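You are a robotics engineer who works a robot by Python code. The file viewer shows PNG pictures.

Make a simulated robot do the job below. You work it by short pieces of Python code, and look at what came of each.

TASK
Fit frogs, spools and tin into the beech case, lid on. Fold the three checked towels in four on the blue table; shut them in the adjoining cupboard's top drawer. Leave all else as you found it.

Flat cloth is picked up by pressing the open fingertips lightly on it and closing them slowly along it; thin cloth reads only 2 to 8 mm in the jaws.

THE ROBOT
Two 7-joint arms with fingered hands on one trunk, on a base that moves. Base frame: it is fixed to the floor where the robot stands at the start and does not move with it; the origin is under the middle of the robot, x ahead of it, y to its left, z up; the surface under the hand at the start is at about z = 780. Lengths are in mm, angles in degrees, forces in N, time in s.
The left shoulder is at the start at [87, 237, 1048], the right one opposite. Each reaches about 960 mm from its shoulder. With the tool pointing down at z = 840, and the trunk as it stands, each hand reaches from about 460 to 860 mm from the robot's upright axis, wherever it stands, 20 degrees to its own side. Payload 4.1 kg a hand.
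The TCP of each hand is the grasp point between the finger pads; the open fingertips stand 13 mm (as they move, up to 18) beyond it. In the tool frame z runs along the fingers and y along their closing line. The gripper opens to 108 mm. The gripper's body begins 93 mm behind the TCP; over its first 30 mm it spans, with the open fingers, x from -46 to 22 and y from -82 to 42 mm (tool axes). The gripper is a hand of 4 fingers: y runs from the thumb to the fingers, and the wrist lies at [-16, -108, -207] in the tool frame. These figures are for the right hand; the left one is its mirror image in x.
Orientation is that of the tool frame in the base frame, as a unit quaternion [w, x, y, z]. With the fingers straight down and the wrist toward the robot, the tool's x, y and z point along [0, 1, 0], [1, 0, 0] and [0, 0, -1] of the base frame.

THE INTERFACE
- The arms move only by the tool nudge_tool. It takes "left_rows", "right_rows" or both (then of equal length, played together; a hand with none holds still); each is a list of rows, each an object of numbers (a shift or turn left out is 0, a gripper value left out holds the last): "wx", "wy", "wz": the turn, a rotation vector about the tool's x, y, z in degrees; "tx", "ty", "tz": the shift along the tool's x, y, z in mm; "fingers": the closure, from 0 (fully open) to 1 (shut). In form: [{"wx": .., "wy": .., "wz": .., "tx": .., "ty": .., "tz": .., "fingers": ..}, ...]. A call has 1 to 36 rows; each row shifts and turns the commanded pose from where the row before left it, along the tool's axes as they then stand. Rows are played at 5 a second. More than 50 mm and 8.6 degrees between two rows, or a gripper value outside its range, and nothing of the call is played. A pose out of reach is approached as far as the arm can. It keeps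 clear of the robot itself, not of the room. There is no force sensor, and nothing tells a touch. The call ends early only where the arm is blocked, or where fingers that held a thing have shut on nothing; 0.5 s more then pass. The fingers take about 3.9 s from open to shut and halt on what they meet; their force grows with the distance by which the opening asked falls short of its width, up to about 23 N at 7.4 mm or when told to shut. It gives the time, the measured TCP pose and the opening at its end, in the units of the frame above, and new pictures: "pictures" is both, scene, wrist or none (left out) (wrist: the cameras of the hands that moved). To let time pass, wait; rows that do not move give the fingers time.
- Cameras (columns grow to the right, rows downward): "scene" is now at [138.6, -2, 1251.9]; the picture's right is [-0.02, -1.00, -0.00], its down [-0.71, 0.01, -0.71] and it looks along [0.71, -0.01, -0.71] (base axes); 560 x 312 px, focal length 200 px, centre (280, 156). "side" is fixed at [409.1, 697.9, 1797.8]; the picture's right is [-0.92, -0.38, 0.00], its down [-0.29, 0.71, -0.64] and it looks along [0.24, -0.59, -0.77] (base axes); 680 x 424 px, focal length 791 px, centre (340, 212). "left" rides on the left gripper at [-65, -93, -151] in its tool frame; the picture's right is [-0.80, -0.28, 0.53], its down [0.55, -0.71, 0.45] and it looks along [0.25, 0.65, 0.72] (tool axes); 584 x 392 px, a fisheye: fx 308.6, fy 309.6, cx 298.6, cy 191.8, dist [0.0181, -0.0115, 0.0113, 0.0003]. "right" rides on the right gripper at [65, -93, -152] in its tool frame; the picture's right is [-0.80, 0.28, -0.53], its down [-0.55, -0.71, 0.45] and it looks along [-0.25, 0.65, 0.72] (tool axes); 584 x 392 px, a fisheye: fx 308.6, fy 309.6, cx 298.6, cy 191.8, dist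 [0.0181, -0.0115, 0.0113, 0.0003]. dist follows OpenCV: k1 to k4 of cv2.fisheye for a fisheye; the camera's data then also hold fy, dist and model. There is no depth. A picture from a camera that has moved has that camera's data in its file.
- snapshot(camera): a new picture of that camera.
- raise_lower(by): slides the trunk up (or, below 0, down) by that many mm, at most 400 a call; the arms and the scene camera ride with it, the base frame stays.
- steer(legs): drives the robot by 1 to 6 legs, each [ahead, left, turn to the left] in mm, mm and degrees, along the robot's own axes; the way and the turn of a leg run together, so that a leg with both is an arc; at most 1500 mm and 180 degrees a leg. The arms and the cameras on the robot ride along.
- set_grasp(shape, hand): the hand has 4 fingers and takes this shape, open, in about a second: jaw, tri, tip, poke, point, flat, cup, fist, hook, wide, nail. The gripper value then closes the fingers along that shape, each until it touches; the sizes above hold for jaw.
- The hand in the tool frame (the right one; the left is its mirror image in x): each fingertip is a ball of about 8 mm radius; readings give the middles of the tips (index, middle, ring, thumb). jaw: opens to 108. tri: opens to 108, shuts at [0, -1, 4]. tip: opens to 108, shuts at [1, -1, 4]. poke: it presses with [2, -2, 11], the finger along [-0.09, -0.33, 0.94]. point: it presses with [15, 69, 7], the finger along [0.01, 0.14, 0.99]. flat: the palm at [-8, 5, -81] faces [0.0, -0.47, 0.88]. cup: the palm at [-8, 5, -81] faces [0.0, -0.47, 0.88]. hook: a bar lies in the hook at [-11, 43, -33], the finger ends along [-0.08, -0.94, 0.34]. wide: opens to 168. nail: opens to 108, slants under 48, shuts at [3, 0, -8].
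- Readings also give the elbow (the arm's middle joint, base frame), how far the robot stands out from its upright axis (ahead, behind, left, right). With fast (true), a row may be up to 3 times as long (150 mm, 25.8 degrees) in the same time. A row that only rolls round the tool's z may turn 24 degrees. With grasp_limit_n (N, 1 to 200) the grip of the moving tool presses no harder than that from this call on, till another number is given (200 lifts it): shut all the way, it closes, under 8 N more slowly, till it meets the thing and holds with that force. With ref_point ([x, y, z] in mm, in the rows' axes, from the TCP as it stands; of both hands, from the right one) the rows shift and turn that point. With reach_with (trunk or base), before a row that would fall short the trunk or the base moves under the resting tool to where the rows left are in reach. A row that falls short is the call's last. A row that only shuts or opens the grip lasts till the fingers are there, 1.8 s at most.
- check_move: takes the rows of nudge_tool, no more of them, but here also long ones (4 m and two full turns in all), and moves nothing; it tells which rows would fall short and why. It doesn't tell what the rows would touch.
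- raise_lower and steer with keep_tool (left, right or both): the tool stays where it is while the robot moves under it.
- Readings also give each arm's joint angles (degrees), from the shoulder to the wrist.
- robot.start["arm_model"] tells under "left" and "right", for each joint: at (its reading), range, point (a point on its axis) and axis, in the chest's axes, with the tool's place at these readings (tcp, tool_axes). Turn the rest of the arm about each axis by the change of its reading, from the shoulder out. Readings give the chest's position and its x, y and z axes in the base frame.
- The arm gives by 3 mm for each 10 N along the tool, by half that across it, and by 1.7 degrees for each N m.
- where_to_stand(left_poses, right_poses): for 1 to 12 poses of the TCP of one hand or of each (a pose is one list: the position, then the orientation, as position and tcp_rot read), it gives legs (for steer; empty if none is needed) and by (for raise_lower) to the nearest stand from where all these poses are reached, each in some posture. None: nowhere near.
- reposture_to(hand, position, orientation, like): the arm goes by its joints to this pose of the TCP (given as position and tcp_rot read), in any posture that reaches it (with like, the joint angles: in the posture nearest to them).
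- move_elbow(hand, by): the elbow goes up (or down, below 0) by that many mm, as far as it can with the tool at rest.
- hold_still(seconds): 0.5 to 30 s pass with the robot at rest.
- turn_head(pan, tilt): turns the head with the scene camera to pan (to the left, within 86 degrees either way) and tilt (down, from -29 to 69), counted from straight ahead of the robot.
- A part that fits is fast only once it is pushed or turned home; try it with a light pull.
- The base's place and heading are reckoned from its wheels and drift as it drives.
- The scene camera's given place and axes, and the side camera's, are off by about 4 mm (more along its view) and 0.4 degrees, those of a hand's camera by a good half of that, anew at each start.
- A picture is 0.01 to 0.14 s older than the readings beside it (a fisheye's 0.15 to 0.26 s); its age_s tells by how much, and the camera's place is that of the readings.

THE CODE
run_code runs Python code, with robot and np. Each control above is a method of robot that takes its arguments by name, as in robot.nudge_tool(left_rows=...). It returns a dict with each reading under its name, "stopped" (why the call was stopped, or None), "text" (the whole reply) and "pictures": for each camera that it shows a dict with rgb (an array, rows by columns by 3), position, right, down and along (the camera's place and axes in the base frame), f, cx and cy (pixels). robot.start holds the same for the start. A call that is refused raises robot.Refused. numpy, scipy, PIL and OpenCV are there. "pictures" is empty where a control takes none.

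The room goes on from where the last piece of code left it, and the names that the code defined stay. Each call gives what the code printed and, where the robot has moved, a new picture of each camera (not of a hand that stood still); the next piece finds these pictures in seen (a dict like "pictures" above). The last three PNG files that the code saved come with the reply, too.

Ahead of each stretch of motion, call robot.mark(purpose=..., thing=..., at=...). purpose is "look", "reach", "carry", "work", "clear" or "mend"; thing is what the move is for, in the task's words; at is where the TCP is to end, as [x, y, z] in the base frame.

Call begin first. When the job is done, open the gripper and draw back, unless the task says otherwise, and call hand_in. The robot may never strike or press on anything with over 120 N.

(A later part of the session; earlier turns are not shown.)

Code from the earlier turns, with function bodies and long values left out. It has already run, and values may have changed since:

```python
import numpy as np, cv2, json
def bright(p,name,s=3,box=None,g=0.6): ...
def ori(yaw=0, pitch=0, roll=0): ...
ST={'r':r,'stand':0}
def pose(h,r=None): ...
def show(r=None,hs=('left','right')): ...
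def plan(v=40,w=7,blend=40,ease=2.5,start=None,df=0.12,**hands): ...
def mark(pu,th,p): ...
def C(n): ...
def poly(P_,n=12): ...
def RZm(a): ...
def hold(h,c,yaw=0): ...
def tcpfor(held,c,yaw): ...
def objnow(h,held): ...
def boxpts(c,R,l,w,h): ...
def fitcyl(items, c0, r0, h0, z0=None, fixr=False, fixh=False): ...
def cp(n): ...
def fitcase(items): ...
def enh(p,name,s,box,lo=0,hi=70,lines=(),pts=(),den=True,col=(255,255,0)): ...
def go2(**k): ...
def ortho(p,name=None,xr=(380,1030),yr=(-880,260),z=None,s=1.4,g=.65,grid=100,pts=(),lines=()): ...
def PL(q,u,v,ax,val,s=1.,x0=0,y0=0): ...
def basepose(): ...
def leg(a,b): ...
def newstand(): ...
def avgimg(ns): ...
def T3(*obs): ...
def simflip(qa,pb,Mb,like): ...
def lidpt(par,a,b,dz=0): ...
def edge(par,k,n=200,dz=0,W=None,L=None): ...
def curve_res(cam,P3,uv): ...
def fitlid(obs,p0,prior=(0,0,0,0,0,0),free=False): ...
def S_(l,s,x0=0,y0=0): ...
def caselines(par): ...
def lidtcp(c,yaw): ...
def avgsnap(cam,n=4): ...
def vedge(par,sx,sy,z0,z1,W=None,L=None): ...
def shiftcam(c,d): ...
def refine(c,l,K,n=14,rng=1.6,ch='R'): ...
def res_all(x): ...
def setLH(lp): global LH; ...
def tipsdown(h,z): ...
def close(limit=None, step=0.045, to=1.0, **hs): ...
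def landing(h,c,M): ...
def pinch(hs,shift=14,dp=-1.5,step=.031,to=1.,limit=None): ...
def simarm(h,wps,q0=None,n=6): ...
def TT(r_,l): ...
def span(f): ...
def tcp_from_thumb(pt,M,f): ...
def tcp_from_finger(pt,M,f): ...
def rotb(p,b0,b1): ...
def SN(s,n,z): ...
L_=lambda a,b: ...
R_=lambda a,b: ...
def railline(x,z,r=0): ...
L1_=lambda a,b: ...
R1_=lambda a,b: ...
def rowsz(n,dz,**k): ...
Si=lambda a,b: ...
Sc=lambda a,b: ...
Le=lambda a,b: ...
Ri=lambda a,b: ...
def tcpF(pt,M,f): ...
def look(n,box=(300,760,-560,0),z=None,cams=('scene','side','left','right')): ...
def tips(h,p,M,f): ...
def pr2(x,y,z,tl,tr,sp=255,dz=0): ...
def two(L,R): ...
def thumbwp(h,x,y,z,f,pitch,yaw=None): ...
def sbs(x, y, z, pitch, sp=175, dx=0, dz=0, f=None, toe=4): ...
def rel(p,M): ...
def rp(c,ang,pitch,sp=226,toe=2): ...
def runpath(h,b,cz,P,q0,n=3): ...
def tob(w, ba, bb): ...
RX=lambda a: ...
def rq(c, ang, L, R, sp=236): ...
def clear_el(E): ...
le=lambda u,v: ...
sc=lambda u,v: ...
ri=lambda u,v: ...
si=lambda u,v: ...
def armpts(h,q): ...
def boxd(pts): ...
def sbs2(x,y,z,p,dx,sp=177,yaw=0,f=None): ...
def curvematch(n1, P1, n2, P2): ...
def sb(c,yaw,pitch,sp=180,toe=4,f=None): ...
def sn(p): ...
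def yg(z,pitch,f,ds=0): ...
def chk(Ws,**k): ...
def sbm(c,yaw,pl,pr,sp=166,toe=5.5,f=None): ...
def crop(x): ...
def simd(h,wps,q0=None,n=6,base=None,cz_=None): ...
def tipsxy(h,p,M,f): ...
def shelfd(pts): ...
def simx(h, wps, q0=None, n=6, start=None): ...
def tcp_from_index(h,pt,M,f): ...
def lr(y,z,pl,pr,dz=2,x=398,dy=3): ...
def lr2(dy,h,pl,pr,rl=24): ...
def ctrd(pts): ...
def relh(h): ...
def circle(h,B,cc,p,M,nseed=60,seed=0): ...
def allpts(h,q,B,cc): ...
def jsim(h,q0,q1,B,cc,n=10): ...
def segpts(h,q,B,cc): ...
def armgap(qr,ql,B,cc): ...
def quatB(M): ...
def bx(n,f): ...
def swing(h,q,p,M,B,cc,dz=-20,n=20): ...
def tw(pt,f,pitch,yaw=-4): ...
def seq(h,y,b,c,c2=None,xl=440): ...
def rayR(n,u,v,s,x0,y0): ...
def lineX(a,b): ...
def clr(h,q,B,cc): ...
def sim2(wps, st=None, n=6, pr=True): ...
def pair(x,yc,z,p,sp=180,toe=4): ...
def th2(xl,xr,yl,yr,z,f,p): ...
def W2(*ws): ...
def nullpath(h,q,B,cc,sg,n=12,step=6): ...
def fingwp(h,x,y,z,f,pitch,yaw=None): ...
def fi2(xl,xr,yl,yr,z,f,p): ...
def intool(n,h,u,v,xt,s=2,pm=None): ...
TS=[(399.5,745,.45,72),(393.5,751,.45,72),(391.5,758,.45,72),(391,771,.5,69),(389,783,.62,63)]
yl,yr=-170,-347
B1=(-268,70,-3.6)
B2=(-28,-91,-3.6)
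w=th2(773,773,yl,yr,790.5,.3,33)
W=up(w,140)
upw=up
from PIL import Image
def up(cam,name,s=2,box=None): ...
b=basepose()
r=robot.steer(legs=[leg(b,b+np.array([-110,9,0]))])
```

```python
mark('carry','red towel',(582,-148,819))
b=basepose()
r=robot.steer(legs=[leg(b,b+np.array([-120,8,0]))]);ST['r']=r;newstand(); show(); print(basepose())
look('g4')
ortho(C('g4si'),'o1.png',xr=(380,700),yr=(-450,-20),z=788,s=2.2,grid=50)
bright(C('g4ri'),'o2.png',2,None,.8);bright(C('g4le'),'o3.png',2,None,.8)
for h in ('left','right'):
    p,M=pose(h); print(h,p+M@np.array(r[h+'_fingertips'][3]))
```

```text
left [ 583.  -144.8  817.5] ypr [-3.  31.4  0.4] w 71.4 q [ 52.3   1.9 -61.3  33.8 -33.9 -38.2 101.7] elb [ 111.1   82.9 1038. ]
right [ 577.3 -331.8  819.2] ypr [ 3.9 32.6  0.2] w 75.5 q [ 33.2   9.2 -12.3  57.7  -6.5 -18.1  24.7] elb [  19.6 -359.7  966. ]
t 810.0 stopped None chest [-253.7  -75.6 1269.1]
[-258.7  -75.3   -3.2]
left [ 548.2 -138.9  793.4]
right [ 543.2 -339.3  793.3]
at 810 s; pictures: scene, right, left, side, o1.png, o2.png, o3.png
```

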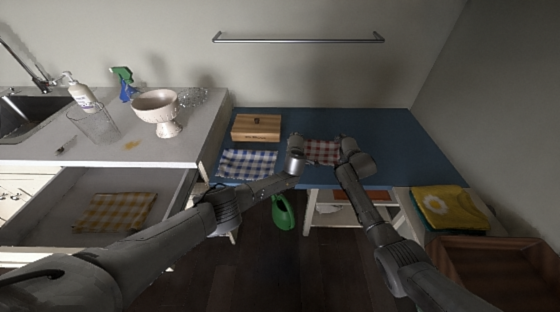

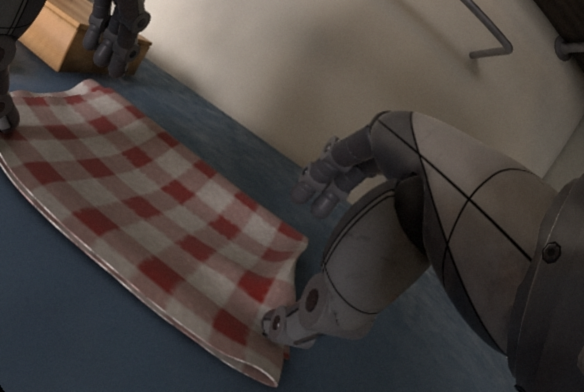

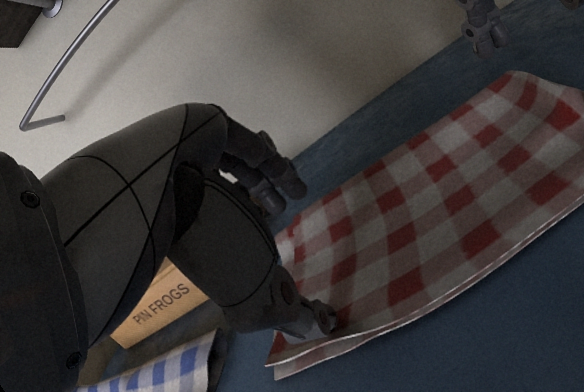

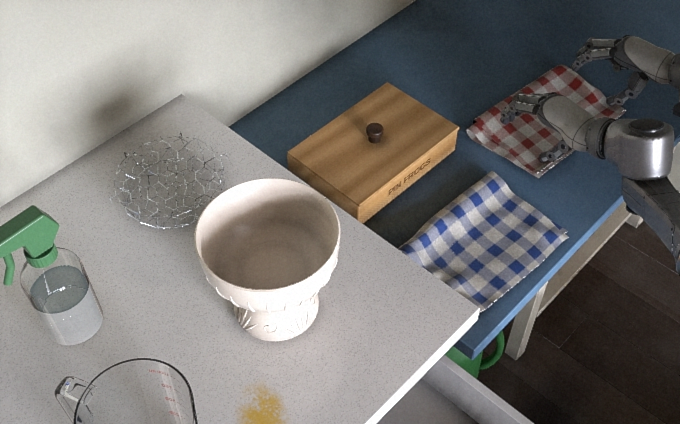

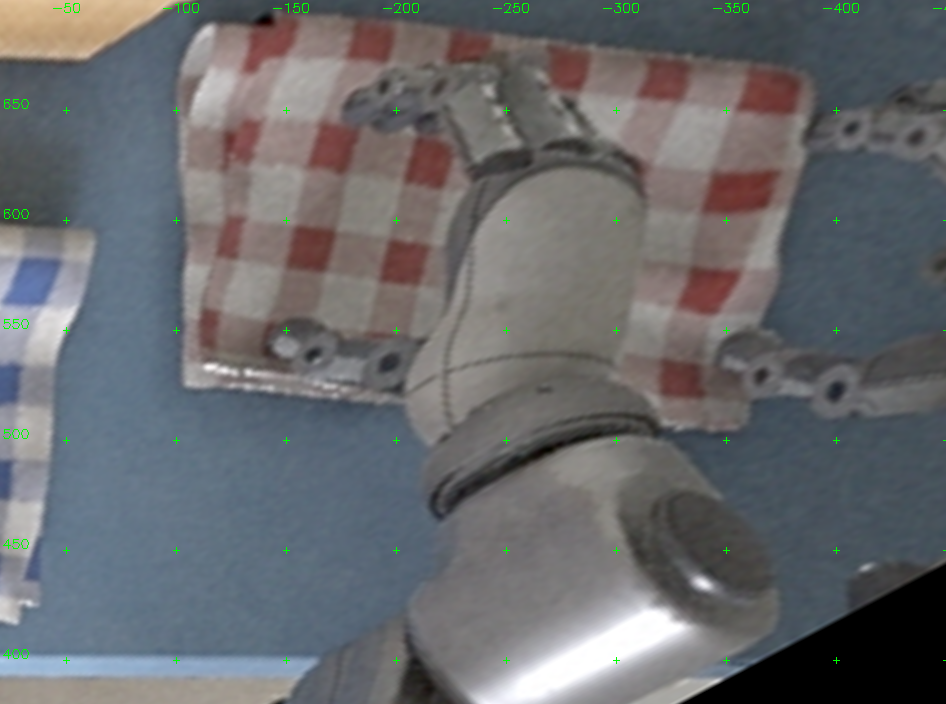

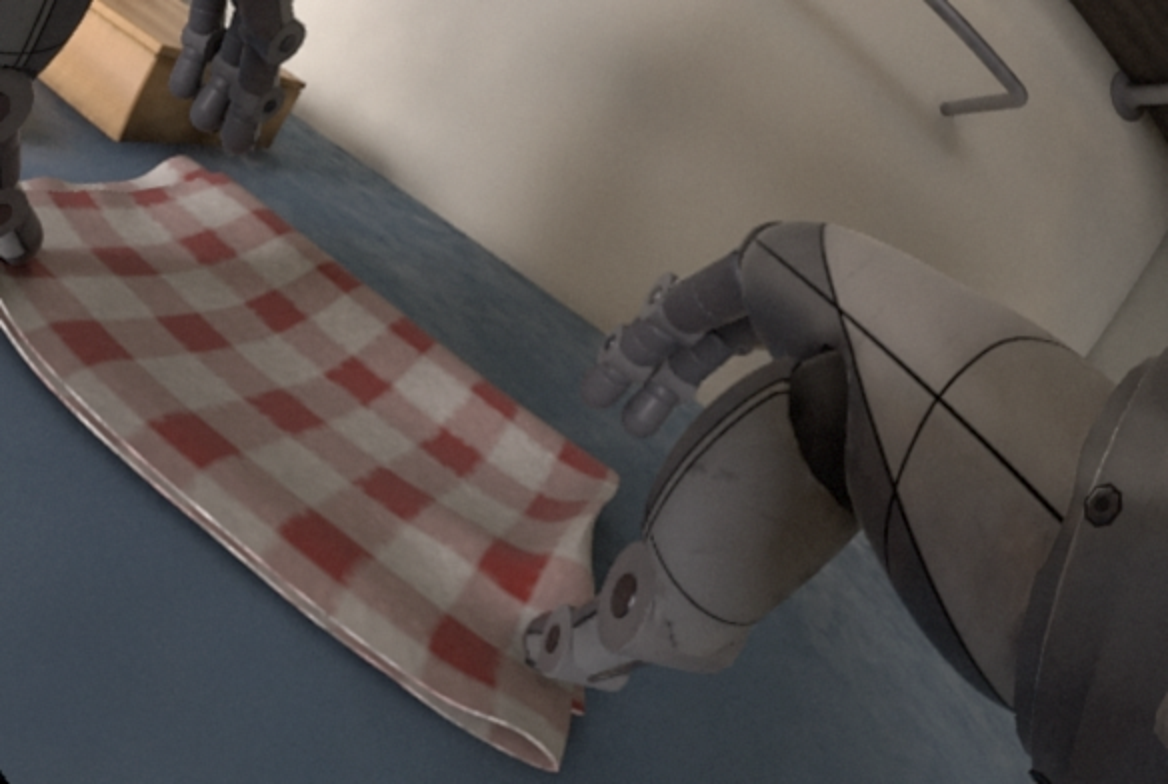

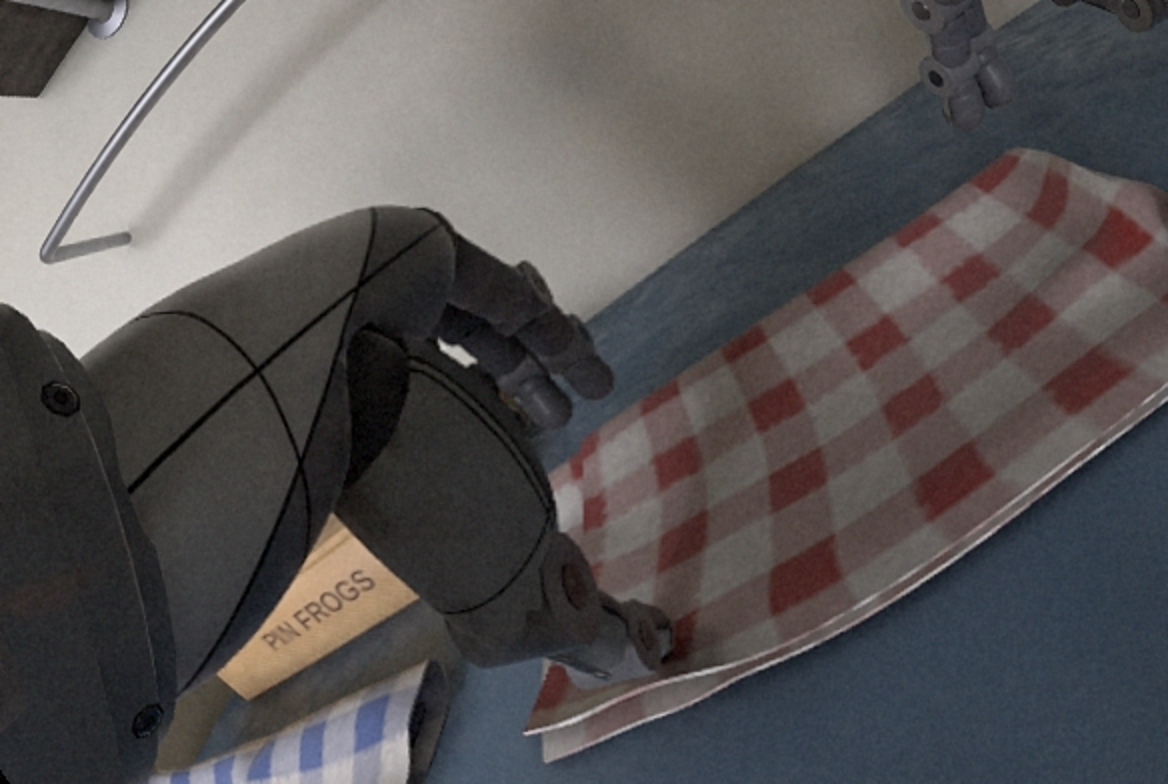

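```python
yl,yr=-150,-327
for xl,p in ((585,33),(585,42),(592,46),(578,40)):
    w=th2(xl,570,yl,yr,792,.15,p); s=sim2(W2(w))
    rows,_=plan(left=[w[0]],right=[w[1]]); print(robot.check_move(**rows)['text'][:150])
ortho(C('g4sc'),'o1.png',xr=(350,750),yr=(-450,260),z=783,s=1.5,grid=50)
```

```text
[-259.  -75.   -3.] 1269 gap 25
   l [ 622 -147  827] q[  67   -3 -144   13   21  -26  140] e8 el[ 154   40 1086] sw607 (64, 'table', 21)
   r [ 613 -327  823] q[ 41   6  -9  42  -8 -11  24] e0 el[  81 -337 1001] sw583 (63, 'table', 21)
left hand would fall short: row 2, 3 (row 2: joint 4 at its end (1 is at the shoulder); short by 14.0 mm and 1.0 degrees; the last pose is in reach wi
[-259.  -75.   -3.] 1269 gap 25
   l [ 618 -148  833] q[  65   -4 -144   12    8  -33  150] e6 el[ 145   42 1072] sw606 (58, 'table', 21)
   r [ 608 -327  830] q[ 38   2   2  42 -13   0  18] e0 el[  65 -316  986] sw580 (56, 'table', 21)
left hand would fall short: row 2, 3 (row 2: joint 4 at its end (1 is at the shoulder); short by 11.0 mm and 3.0 degrees; the last pose is in reach wi
[-259.  -75.   -3.] 1269 gap 29
   l [ 619 -146  838] q[  64   -4 -144   11    3  -36  154] e12 el[ 143   44 1067] sw605 (56, 'table', 21)
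   r [ 605 -327  832] q[ 37   1   5  42 -13   5  14] e0 el[  60 -310  982] sw580 (51, 'table', 21)
left hand would fall short: row 3, 4, 5 (row 3: joint 3 at its end (1 is at the shoulder); short by 15.0 mm and 5.0 degrees; the last pose is in reach
[-259.  -75.   -3.] 1269 gap 22
   l [ 616 -150  829] q[  65   -4 -144   12   10  -32  148] e1 el[ 145   40 1072] sw606 (59, 'table', 21)
   r [ 609 -327  828] q[ 38   3   0  42 -13  -3  19] e0 el[  68 -321  988] sw580 (59, 'table', 21)
left hand would fall short: row 3, 4 (row 3: joint 3 at its end (1 is at the shoulder); short by 13.0 mm and 3.0 degrees; the last pose is in reach wi
at 810 s; pictures: scene, side, o1.png
```

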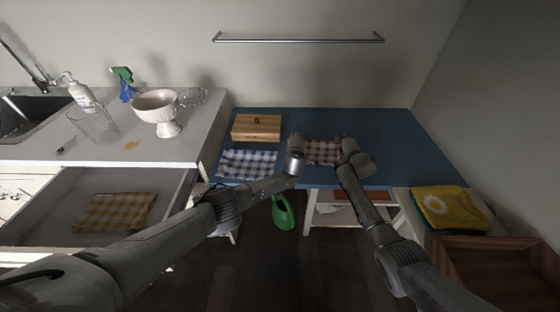

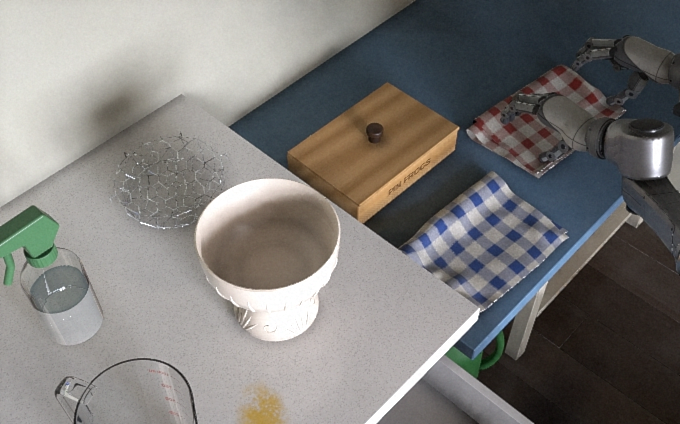

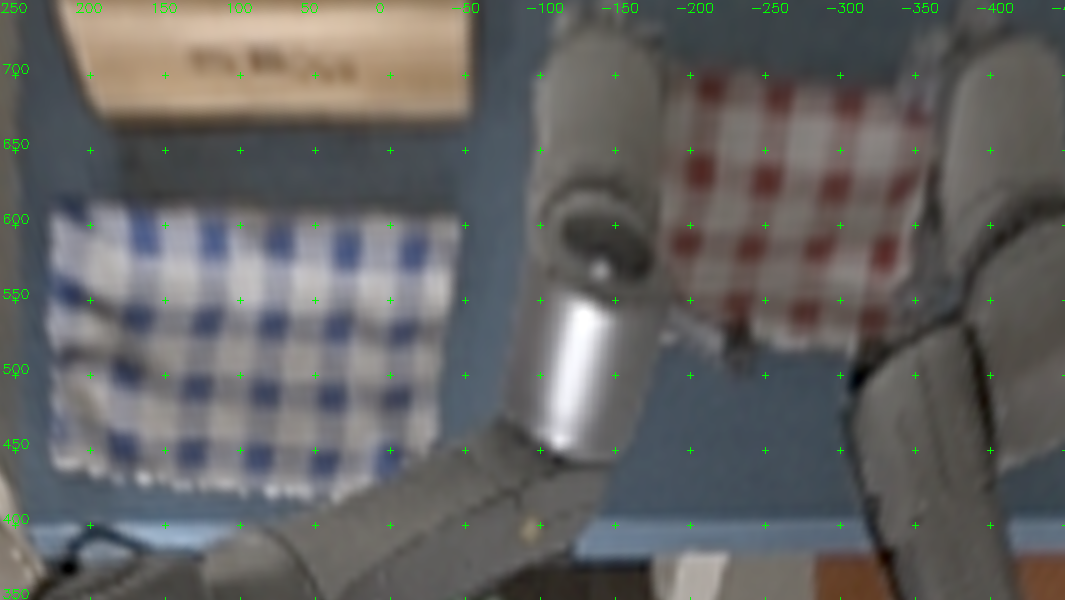

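```python
mark('reach','red towel',(622,yl,820))
w=th2(588,572,yl,yr,791.5,.3,33)
W1=th2(552,547,-147,-330,815,.3,33); W2_=upw(w,58)
go2(left=[W1[0],(*W2_[0],.3)],right=[W1[1],(*W2_[1],.3)],v=20,blend=14)
r=robot.raise_lower(by=-42); ST['r']=r
go2(left=[w[0]],right=[w[1]],v=8)
mark('carry','red towel',(452,yl,820))
w=th2(416,420,yl+2,yr+3,791.5,.3,35)
s=sim2(W2(w))
go2(left=[w[0]],right=[w[1]],v=12)
look('g5')
ortho(C('g5si'),'o1.png',xr=(320,620),yr=(-450,-20),z=788,s=2.2,grid=50)
bright(C('g5ri'),'o2.png',2,None,.8);bright(C('g5le'),'o3.png',2,None,.8)
```

```text
left [ 628.2 -145.   879.4] ypr [-3.7 33.3  0.3] w 73.6 q [ 68.    8.4 -95.2  36.3  -6.5 -39.8 115.8] elb [ 165.1   95.5 1118. ]
right [ 606.9 -329.1  872. ] ypr [ 3.9 32.5 -0. ] w 78.7 q [ 38.1  11.2 -14.1  58.9  -2.9 -23.7  24.8] elb [  46.8 -366.8  990. ]
t 812.6 stopped None chest [-252.5  -76.  1269.6]
left [ 620.6 -155.3  820.7] ypr [-4.  33.  -0.3] w 73.6 q [  81.6    3.7 -142.5   39.2   18.3  -37.4  145.9] elb [ 178.8   55.8 1136. ]
right [ 608.  -325.9  818.8] ypr [ 4.  32.9 -0.3] w 73.3 q [ 38.5   9.7 -12.7  55.9  -4.7 -21.2  24.6] elb [  48.7 -357.5  948. ]
t 815.4 stopped None chest [-253.9  -76.  1227.1]
[-259.  -76.   -3.] 1227 gap 19
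   l [ 452 -148  820] q[  89   11 -139   86   11  -74  155] e0 el[ 220   79 1203] sw495 (61, 'table', 21)
   r [ 456 -324  820] q[ 14  11 -16  91  -9 -32  25] e0 el[ -80 -385  869] sw463 (60, 'table', 21)
left [ 451.5 -146.7  819.6] ypr [-4.1 34.4  0.1] w 75.5 q [  74.3   20.1 -115.5   84.2   -3.3  -75.8  132.2] elb [ 189.3  162.2 1127.1]
right [ 457.5 -324.2  822. ] ypr [ 4.  35.3  0.6] w 76.2 q [ 14.5  11.8 -15.4  92.6  -8.3 -31.7  24.8] elb [ -96.2 -386.8  869. ]
t 819.2 stopped None chest [-255.3  -75.5 1227.5]
at 819 s; pictures: scene, right, left, side, o1.png, o2.png, o3.png
```

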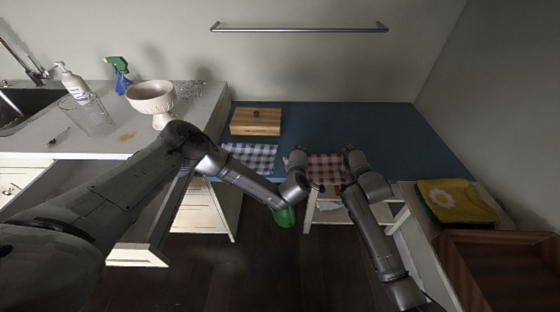

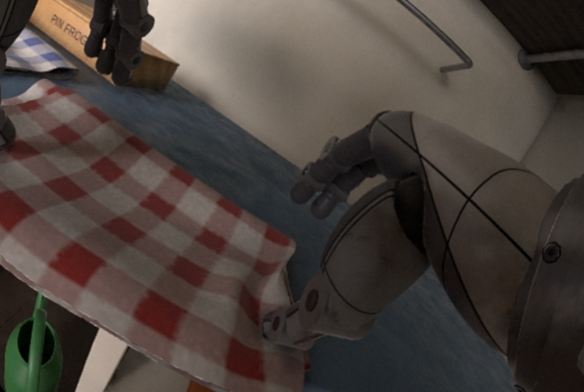

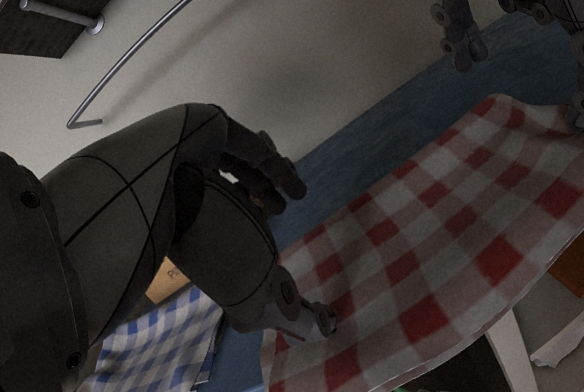

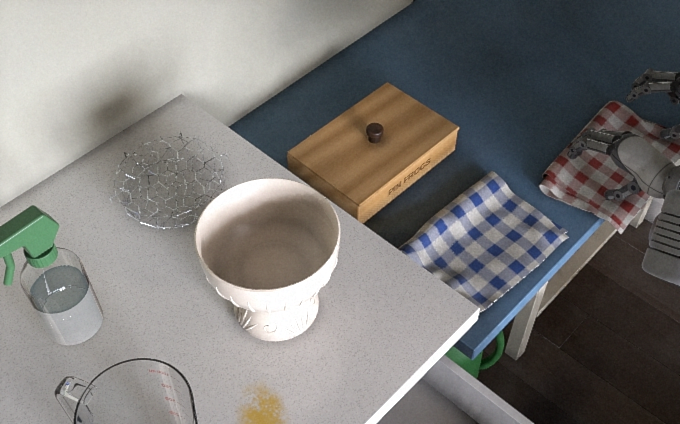

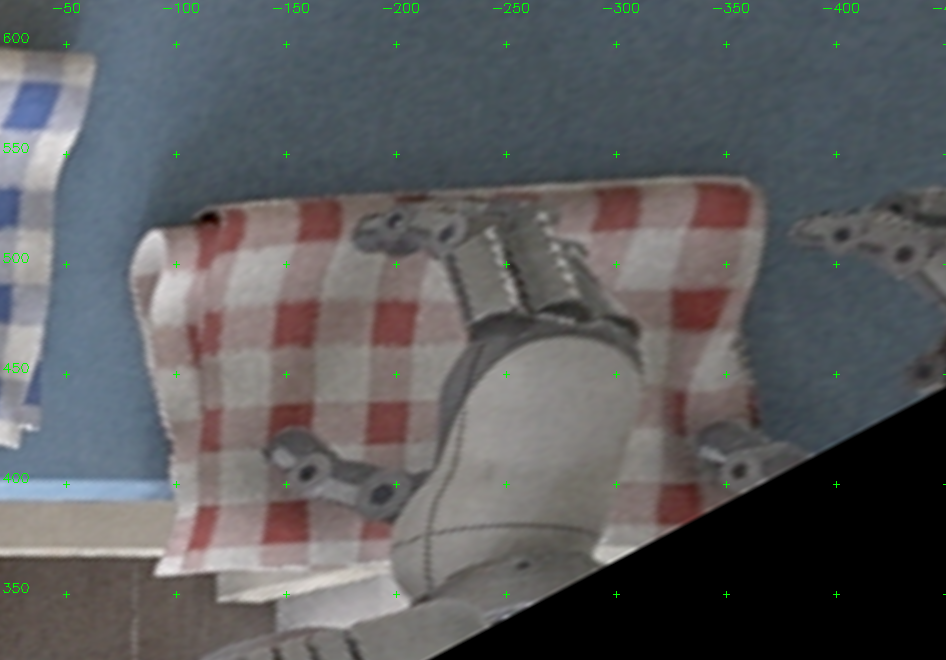

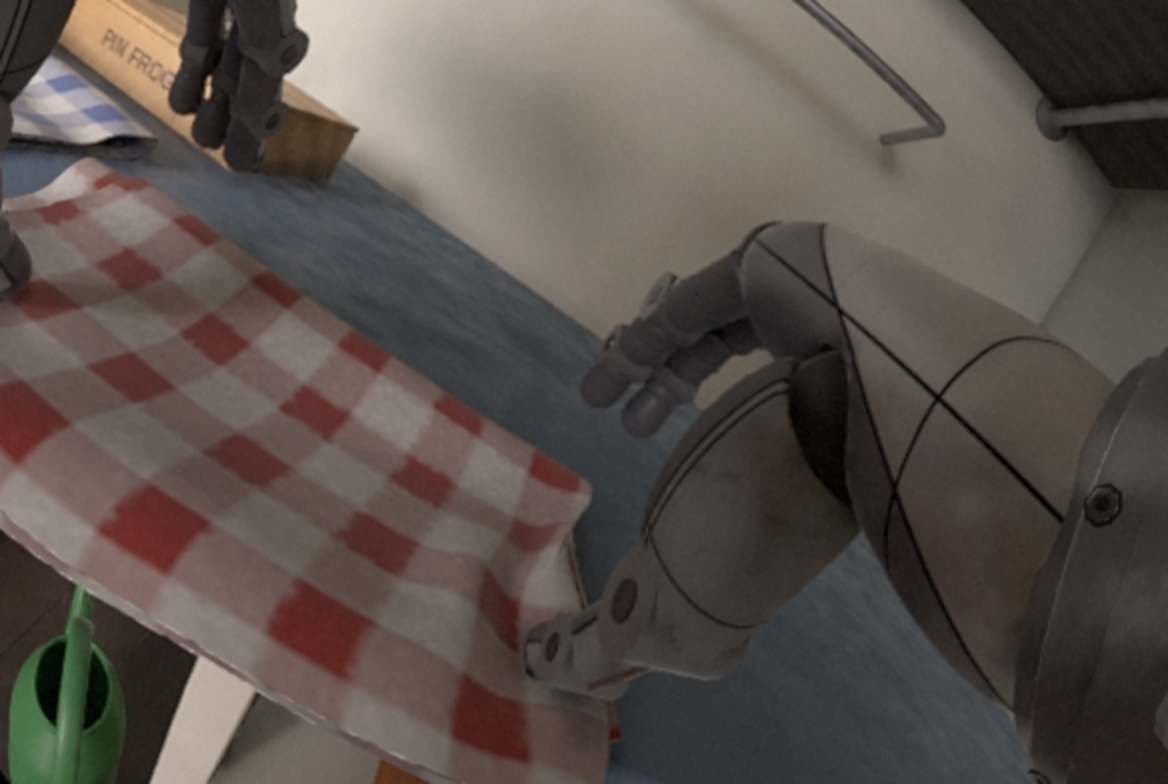

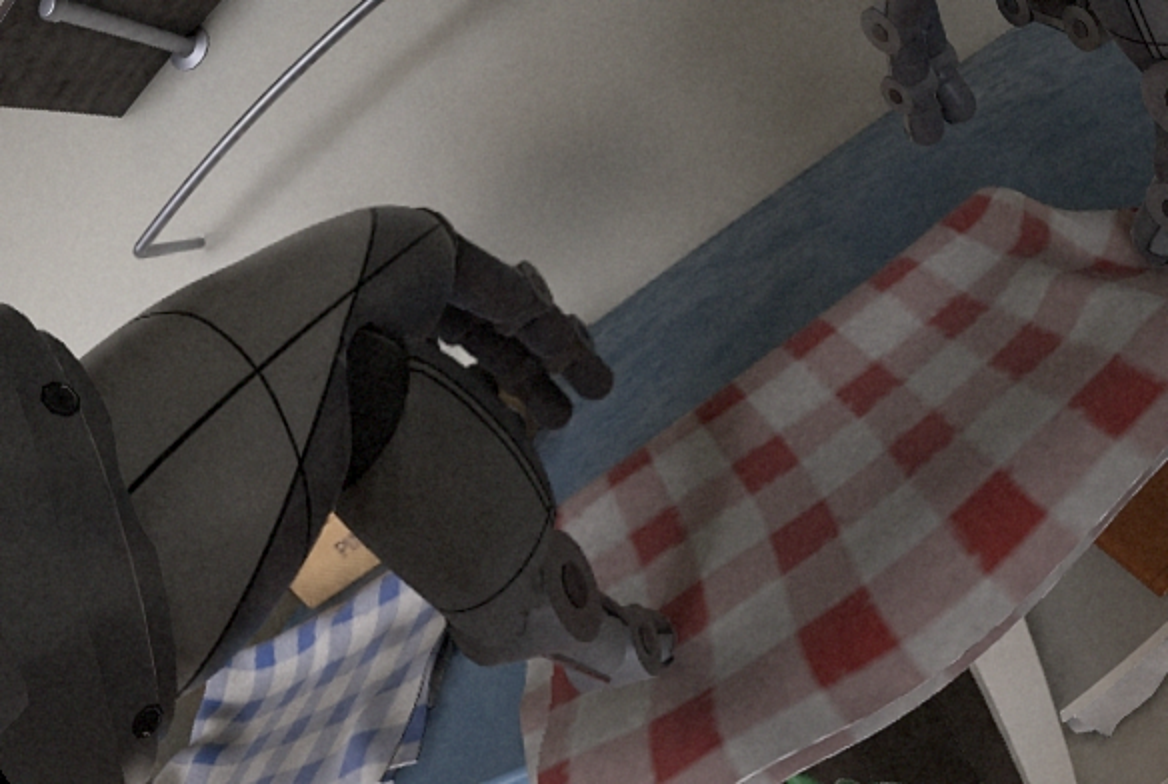

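```python
yl,yr=-143,-318
ws=[th2(415,410,-147,-324,791.5,.3,35),th2(412,408,-146,-323,818,.25,38),th2(345,345,yl,yr,812,.1,52),th2(325,325,yl,yr,755,.03,62)]
s=sim2(W2(*ws[1:],th2(402,402,yl,yr,730,.45,72)))
mark('reach','red towel',(351,yl,809))
go2(left=[w[0] for w in ws],right=[w[1] for w in ws],v=[7,14,26,26],blend=4,df=.07)
look('g6')
bright(C('g6le'),'o1.png',2,None,.8);bright(C('g6ri'),'o2.png',2,None,.8)
ortho(C('g6si'),'o3.png',xr=(300,650),yr=(-450,0),z=788,s=2,grid=50)
```

```text
[-260.  -75.   -3.] 1228 gap 21
   l [ 448 -146  850] q[  75   21 -116   87   -5  -79  133] e0 el[ 212  164 1134] sw480 (77, 'table', 21)
   r [ 444 -323  850] q[ 12  11 -16  97 -10 -33  25] e0 el[ -92 -386  866] sw444 (76, 'table', 21)
[-260.  -75.   -3.] 1228 gap 20
   l [ 377 -143  858] q[  70   18 -120   92  -18 -100  136] e0 el[ 199  157 1097] sw454 (101, 'table', 21)
   r [ 377 -318  858] q[ -1   4 -12 103 -19 -13  22] e0 el[-182 -338  845] sw416 (103, 'table', 21)
[-260.  -75.   -3.] 1228 gap 20
   l [ 351 -143  809] q[  62   11 -127   79  -25 -107  141] e0 el[ 168  131 1038] sw491 (127, 'table', 22)
   r [ 351 -318  809] q[ -6  -3  -6  92 -18  13  15] e0 el[-211 -294  845] sw454 (127, 'table', 22)
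[-260.  -75.   -3.] 1228 gap 19
   l [ 411 -143  767] q[  55    3 -132   48  -26  -98  152] e0 el[127  93 988] sw567 (54, 'table', 22)
   r [ 411 -318  767] q[  7  -4   0  65 -10  37   6] e0 el[-125 -291  853] sw537 (54, 'table', 22)
left [ 350.5 -142.   807.3] ypr [-3.6 62.1 -0.3] w 104.6 q [  57.5   14.  -117.5   78.   -35.3 -102.9  134. ] elb [ 134.1  158.7 1012. ]
right [ 350.8 -318.   808. ] ypr [ 4.4 62.1 -0.4] w 107.5 q [ -5.6  -3.   -5.7  93.1 -17.7  12.7  14.1] elb [-227.3 -292.6  841. ]
t 822.3 stopped None chest [-256.1  -75.4 1226.7]
at 822 s; pictures: scene, right, left, side, o1.png, o2.png, o3.png
```

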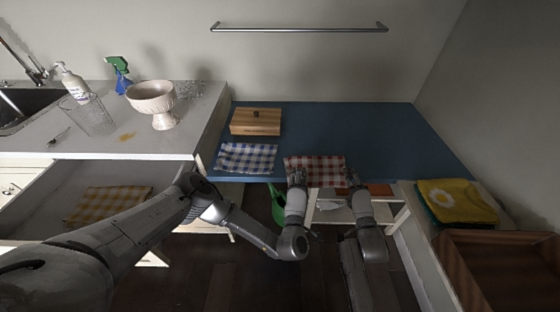

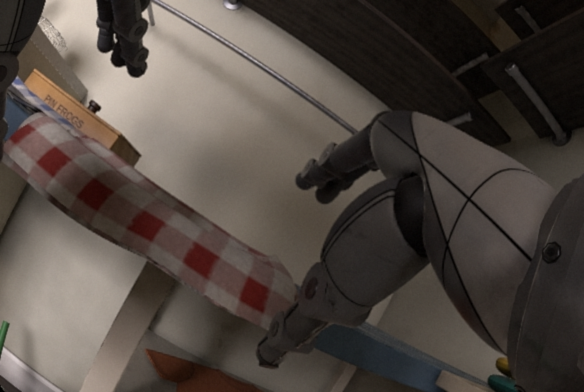

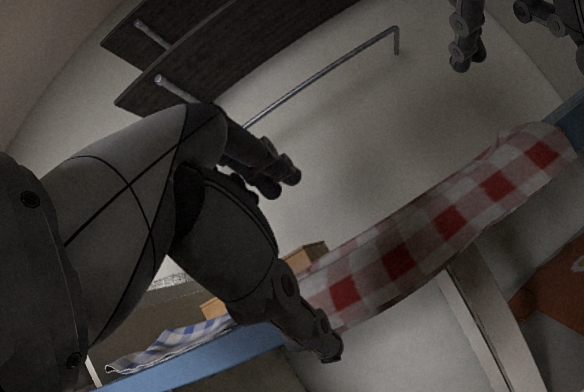

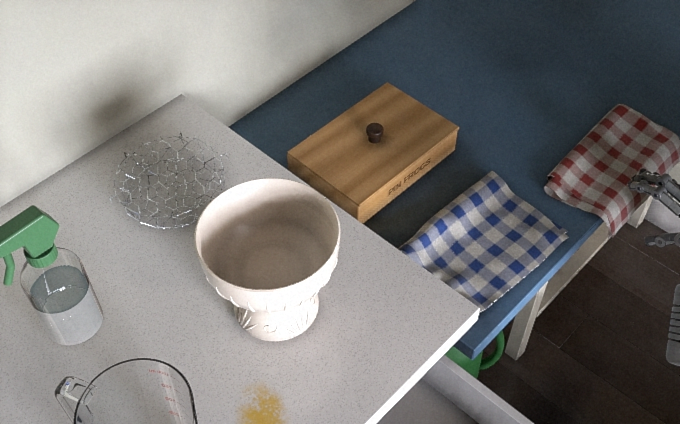

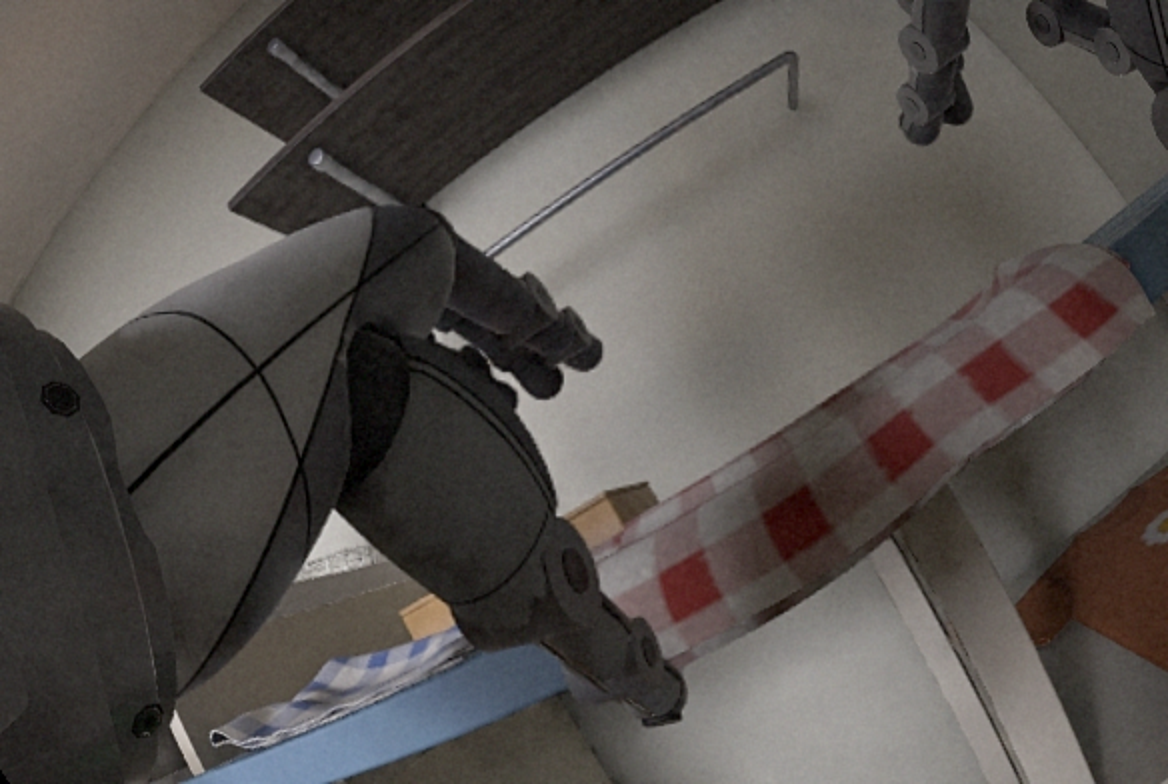

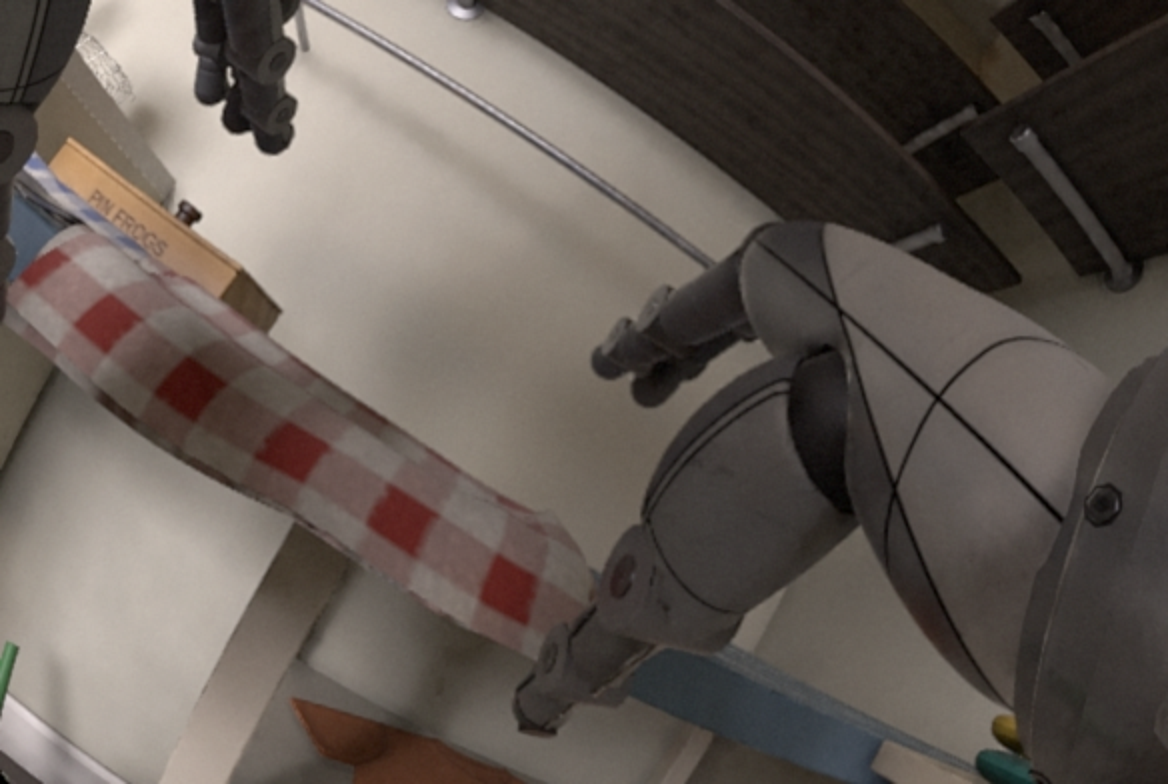

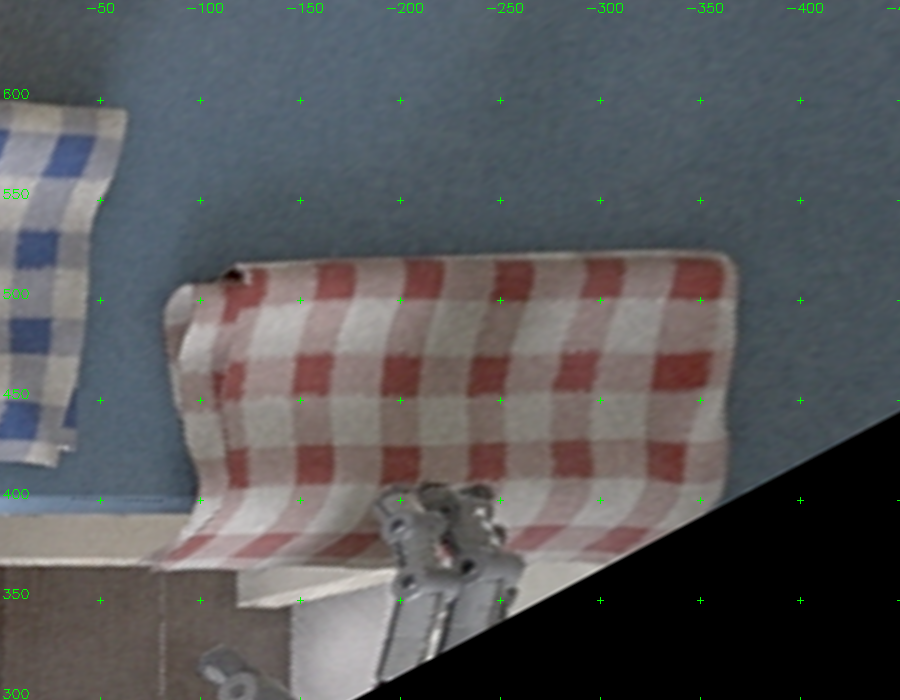

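```python
print([PL(C('g6ri'),*uv,0,380,2).round().tolist() for uv in ((20,335),(200,472),(400,588),(530,660))])
TU=[(348,722,.15,68),(378,715,.25,71),(405,722,.3,72),(402,737,.42,72)]+TS
ws=[th2(x,x,yl,yr,z,f,p) for x,z,f,p in TU]
s=sim2(W2(ws[2]))
go2(left=[w[0] for w in ws],right=[w[1] for w in ws],v=[18,18,14,9,5,4,4,6,6],df=.05,blend=3,ease=1.5)
look('g7'); look('g7')
bright(C('g7le'),'o1.png',2,None,.7);bright(C('g7ri'),'o2.png',2,None,.7)
print(ST['r']['left_fingertips'],ST['r']['right_fingertips'])
```

```text
[[380.0, -111.0, 743.0], [380.0, -205.0, 747.0], [380.0, -284.0, 752.0], [380.0, -336.0, 752.0]]
[-261.  -75.   -3.] 1227 gap 19
   l [ 416 -143  766] q[  52    4 -123   44  -36  -94  149] e0 el[114 105 972] sw569 (49, 'table', 22)
   r [ 416 -318  766] q[ 8 -4  0 64 -9 37  5] e0 el[-119 -292  853] sw540 (49, 'table', 22)
left [ 400.4 -143.9  809.5] ypr [-4.1 63.1  0. ] w 40.3 q [  55.2   14.6 -110.1   69.8  -40.6  -93.1  133.4] elb [ 127.9  163.9 1003. ]
right [ 400.3 -317.5  809.5] ypr [ 3.4 63.   0.5] w 41.6 q [ 1.5 -1.9 -5.7 88.2 -5.2 11.5  3.6] elb [-181.1 -302.1  843. ]
t 826.8 stopped None chest [-255.7  -75.3 1226.4]
[[-9.7, 27.9, 5.1], [9.8, 28.8, 4.8], [27.0, 28.5, 0.1], [1.1, -29.2, 3.5]] [[9.0, 28.5, 3.7], [-8.9, 28.4, 4.1], [-26.1, -7.6, -59.8], [-1.9, -28.3, 3.1]]
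at 827 s; pictures: scene, right, left, side, o1.png, o2.png
```

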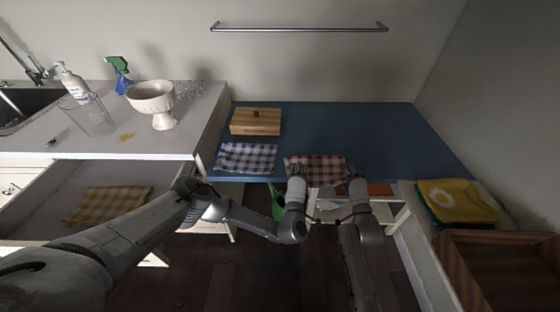

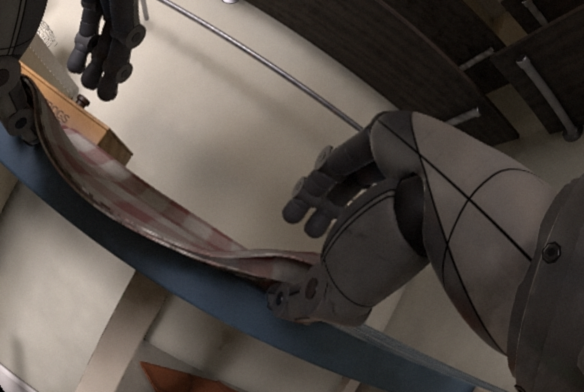

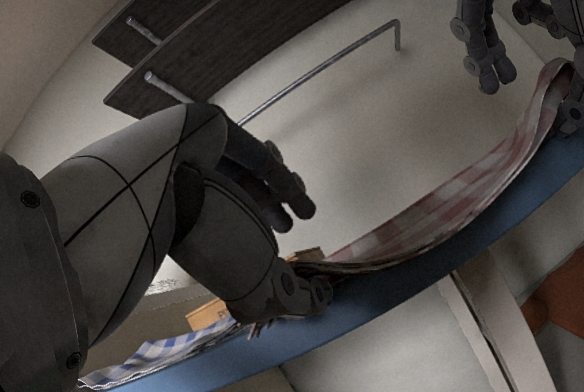

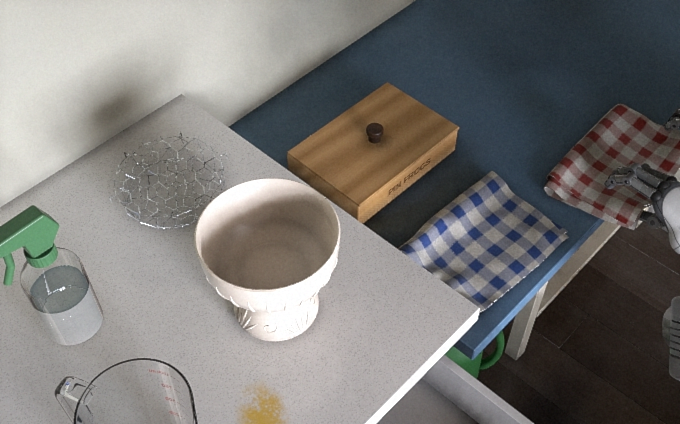

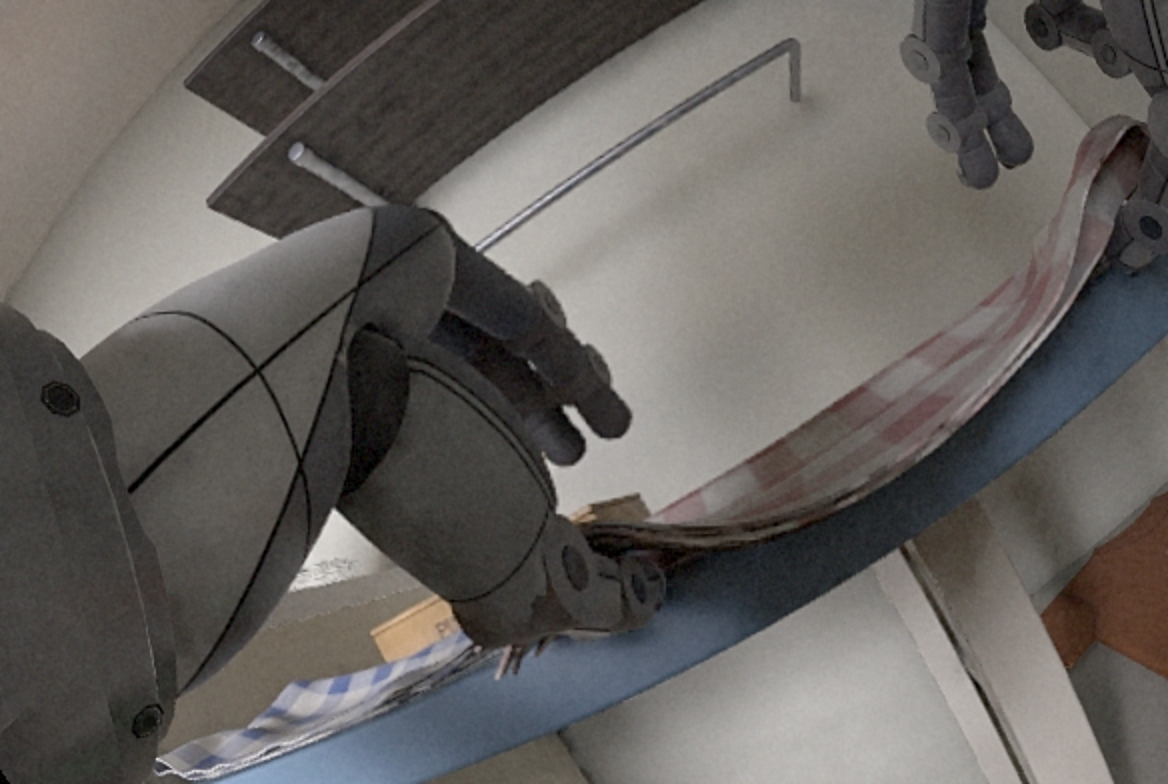

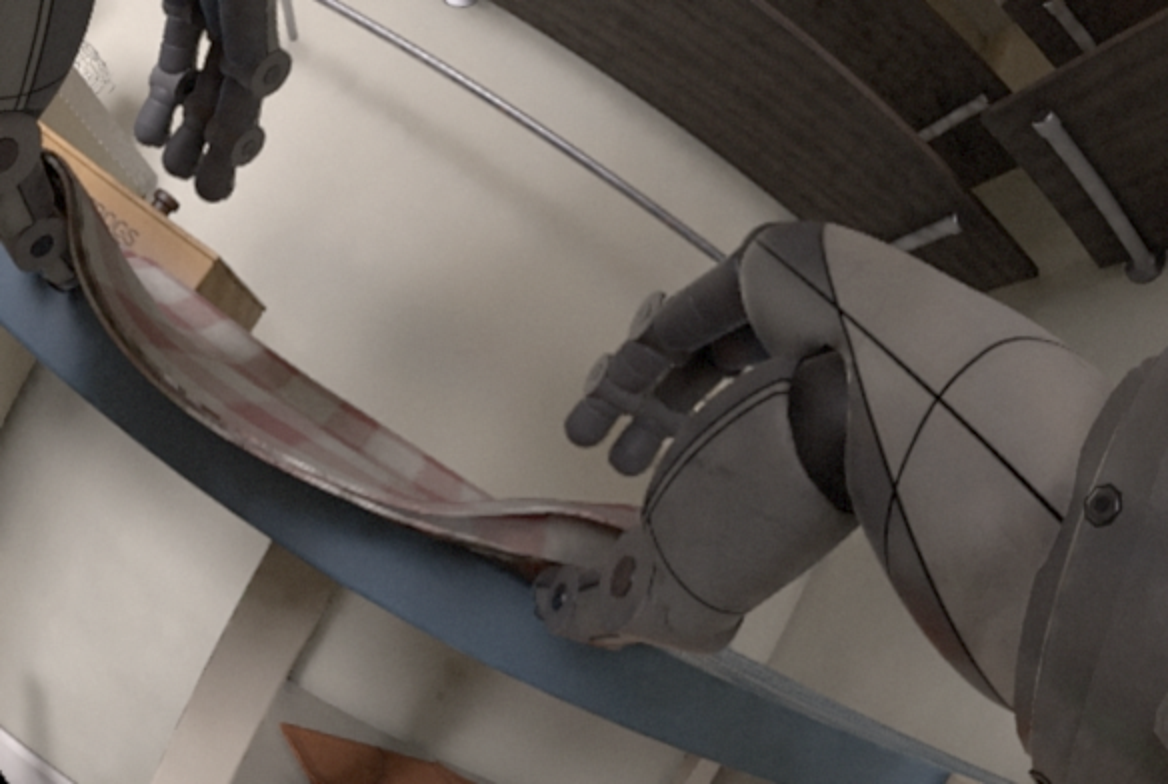

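```python
mark('carry','red towel',(408,yl,852))
go2(left=[((401,yl,811),ori(-4,61,0),.8),((405,yl,805),ori(-4,59,0),1)],right=[((402,yr,811),ori(4,61,0),.8),((408,yr,805),ori(4,59,0),1)],v=5,df=.05,ease=0,blend=2,limit=200)
r=robot.hold_still(seconds=.6); ST['r']=r
print(r['left_fingertips'],r['right_fingertips'])
go2(left=[((408,yl,852),ori(-4,52,0),1)],right=[((410,yr,852),ori(4,52,0),1)],v=14)
look('g8')
bright(C('g8le'),'o1.png',2,None,.7);bright(C('g8ri'),'o2.png',2,None,.7)
```

```text
left [ 404.  -142.5  805.7] ypr [-3.4 59.4 -0.4] w 0.0 q [  55.5   15.6 -108.6   71.9  -38.2  -90.8  132. ] elb [ 130.3  169.  1007. ]
right [ 407.5 -317.9  805.4] ypr [ 4.5 59.3 -0.5] w 0.0 q [ 2.5 -1.2 -6.  88.9 -5.7  6.1  4.4] elb [-174.9 -307.2  843. ]
t 829.1 stopped None chest [-255.5  -75.4 1226.4]
[[-7.6, 3.7, 5.4], [9.0, 5.3, 4.8], [26.7, 2.6, 0.6], [0.6, -11.1, 3.9]] [[11.9, 3.0, 4.1], [-9.3, 6.1, 4.7], [-26.8, -8.4, -62.0], [-0.4, -12.4, 4.8]]
left [ 408.8 -143.5  851.1] ypr [-4.5 51.7  0.7] w 0.0 q [  59.9   20.8 -104.3   85.3  -30.5  -89.1  123.3] elb [ 151.3  192.8 1043. ]
right [ 410.4 -318.4  852.4] ypr [ 4.2 51.7 -0.1] w 0.0 q [  3.8   1.   -7.9 100.4  -7.3 -14.1   8.4] elb [-166.8 -320.2  845. ]
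t 831.5 stopped None chest [-255.4  -75.5 1227.2]
at 832 s; pictures: scene, right, left, side, o1.png, o2.png
```

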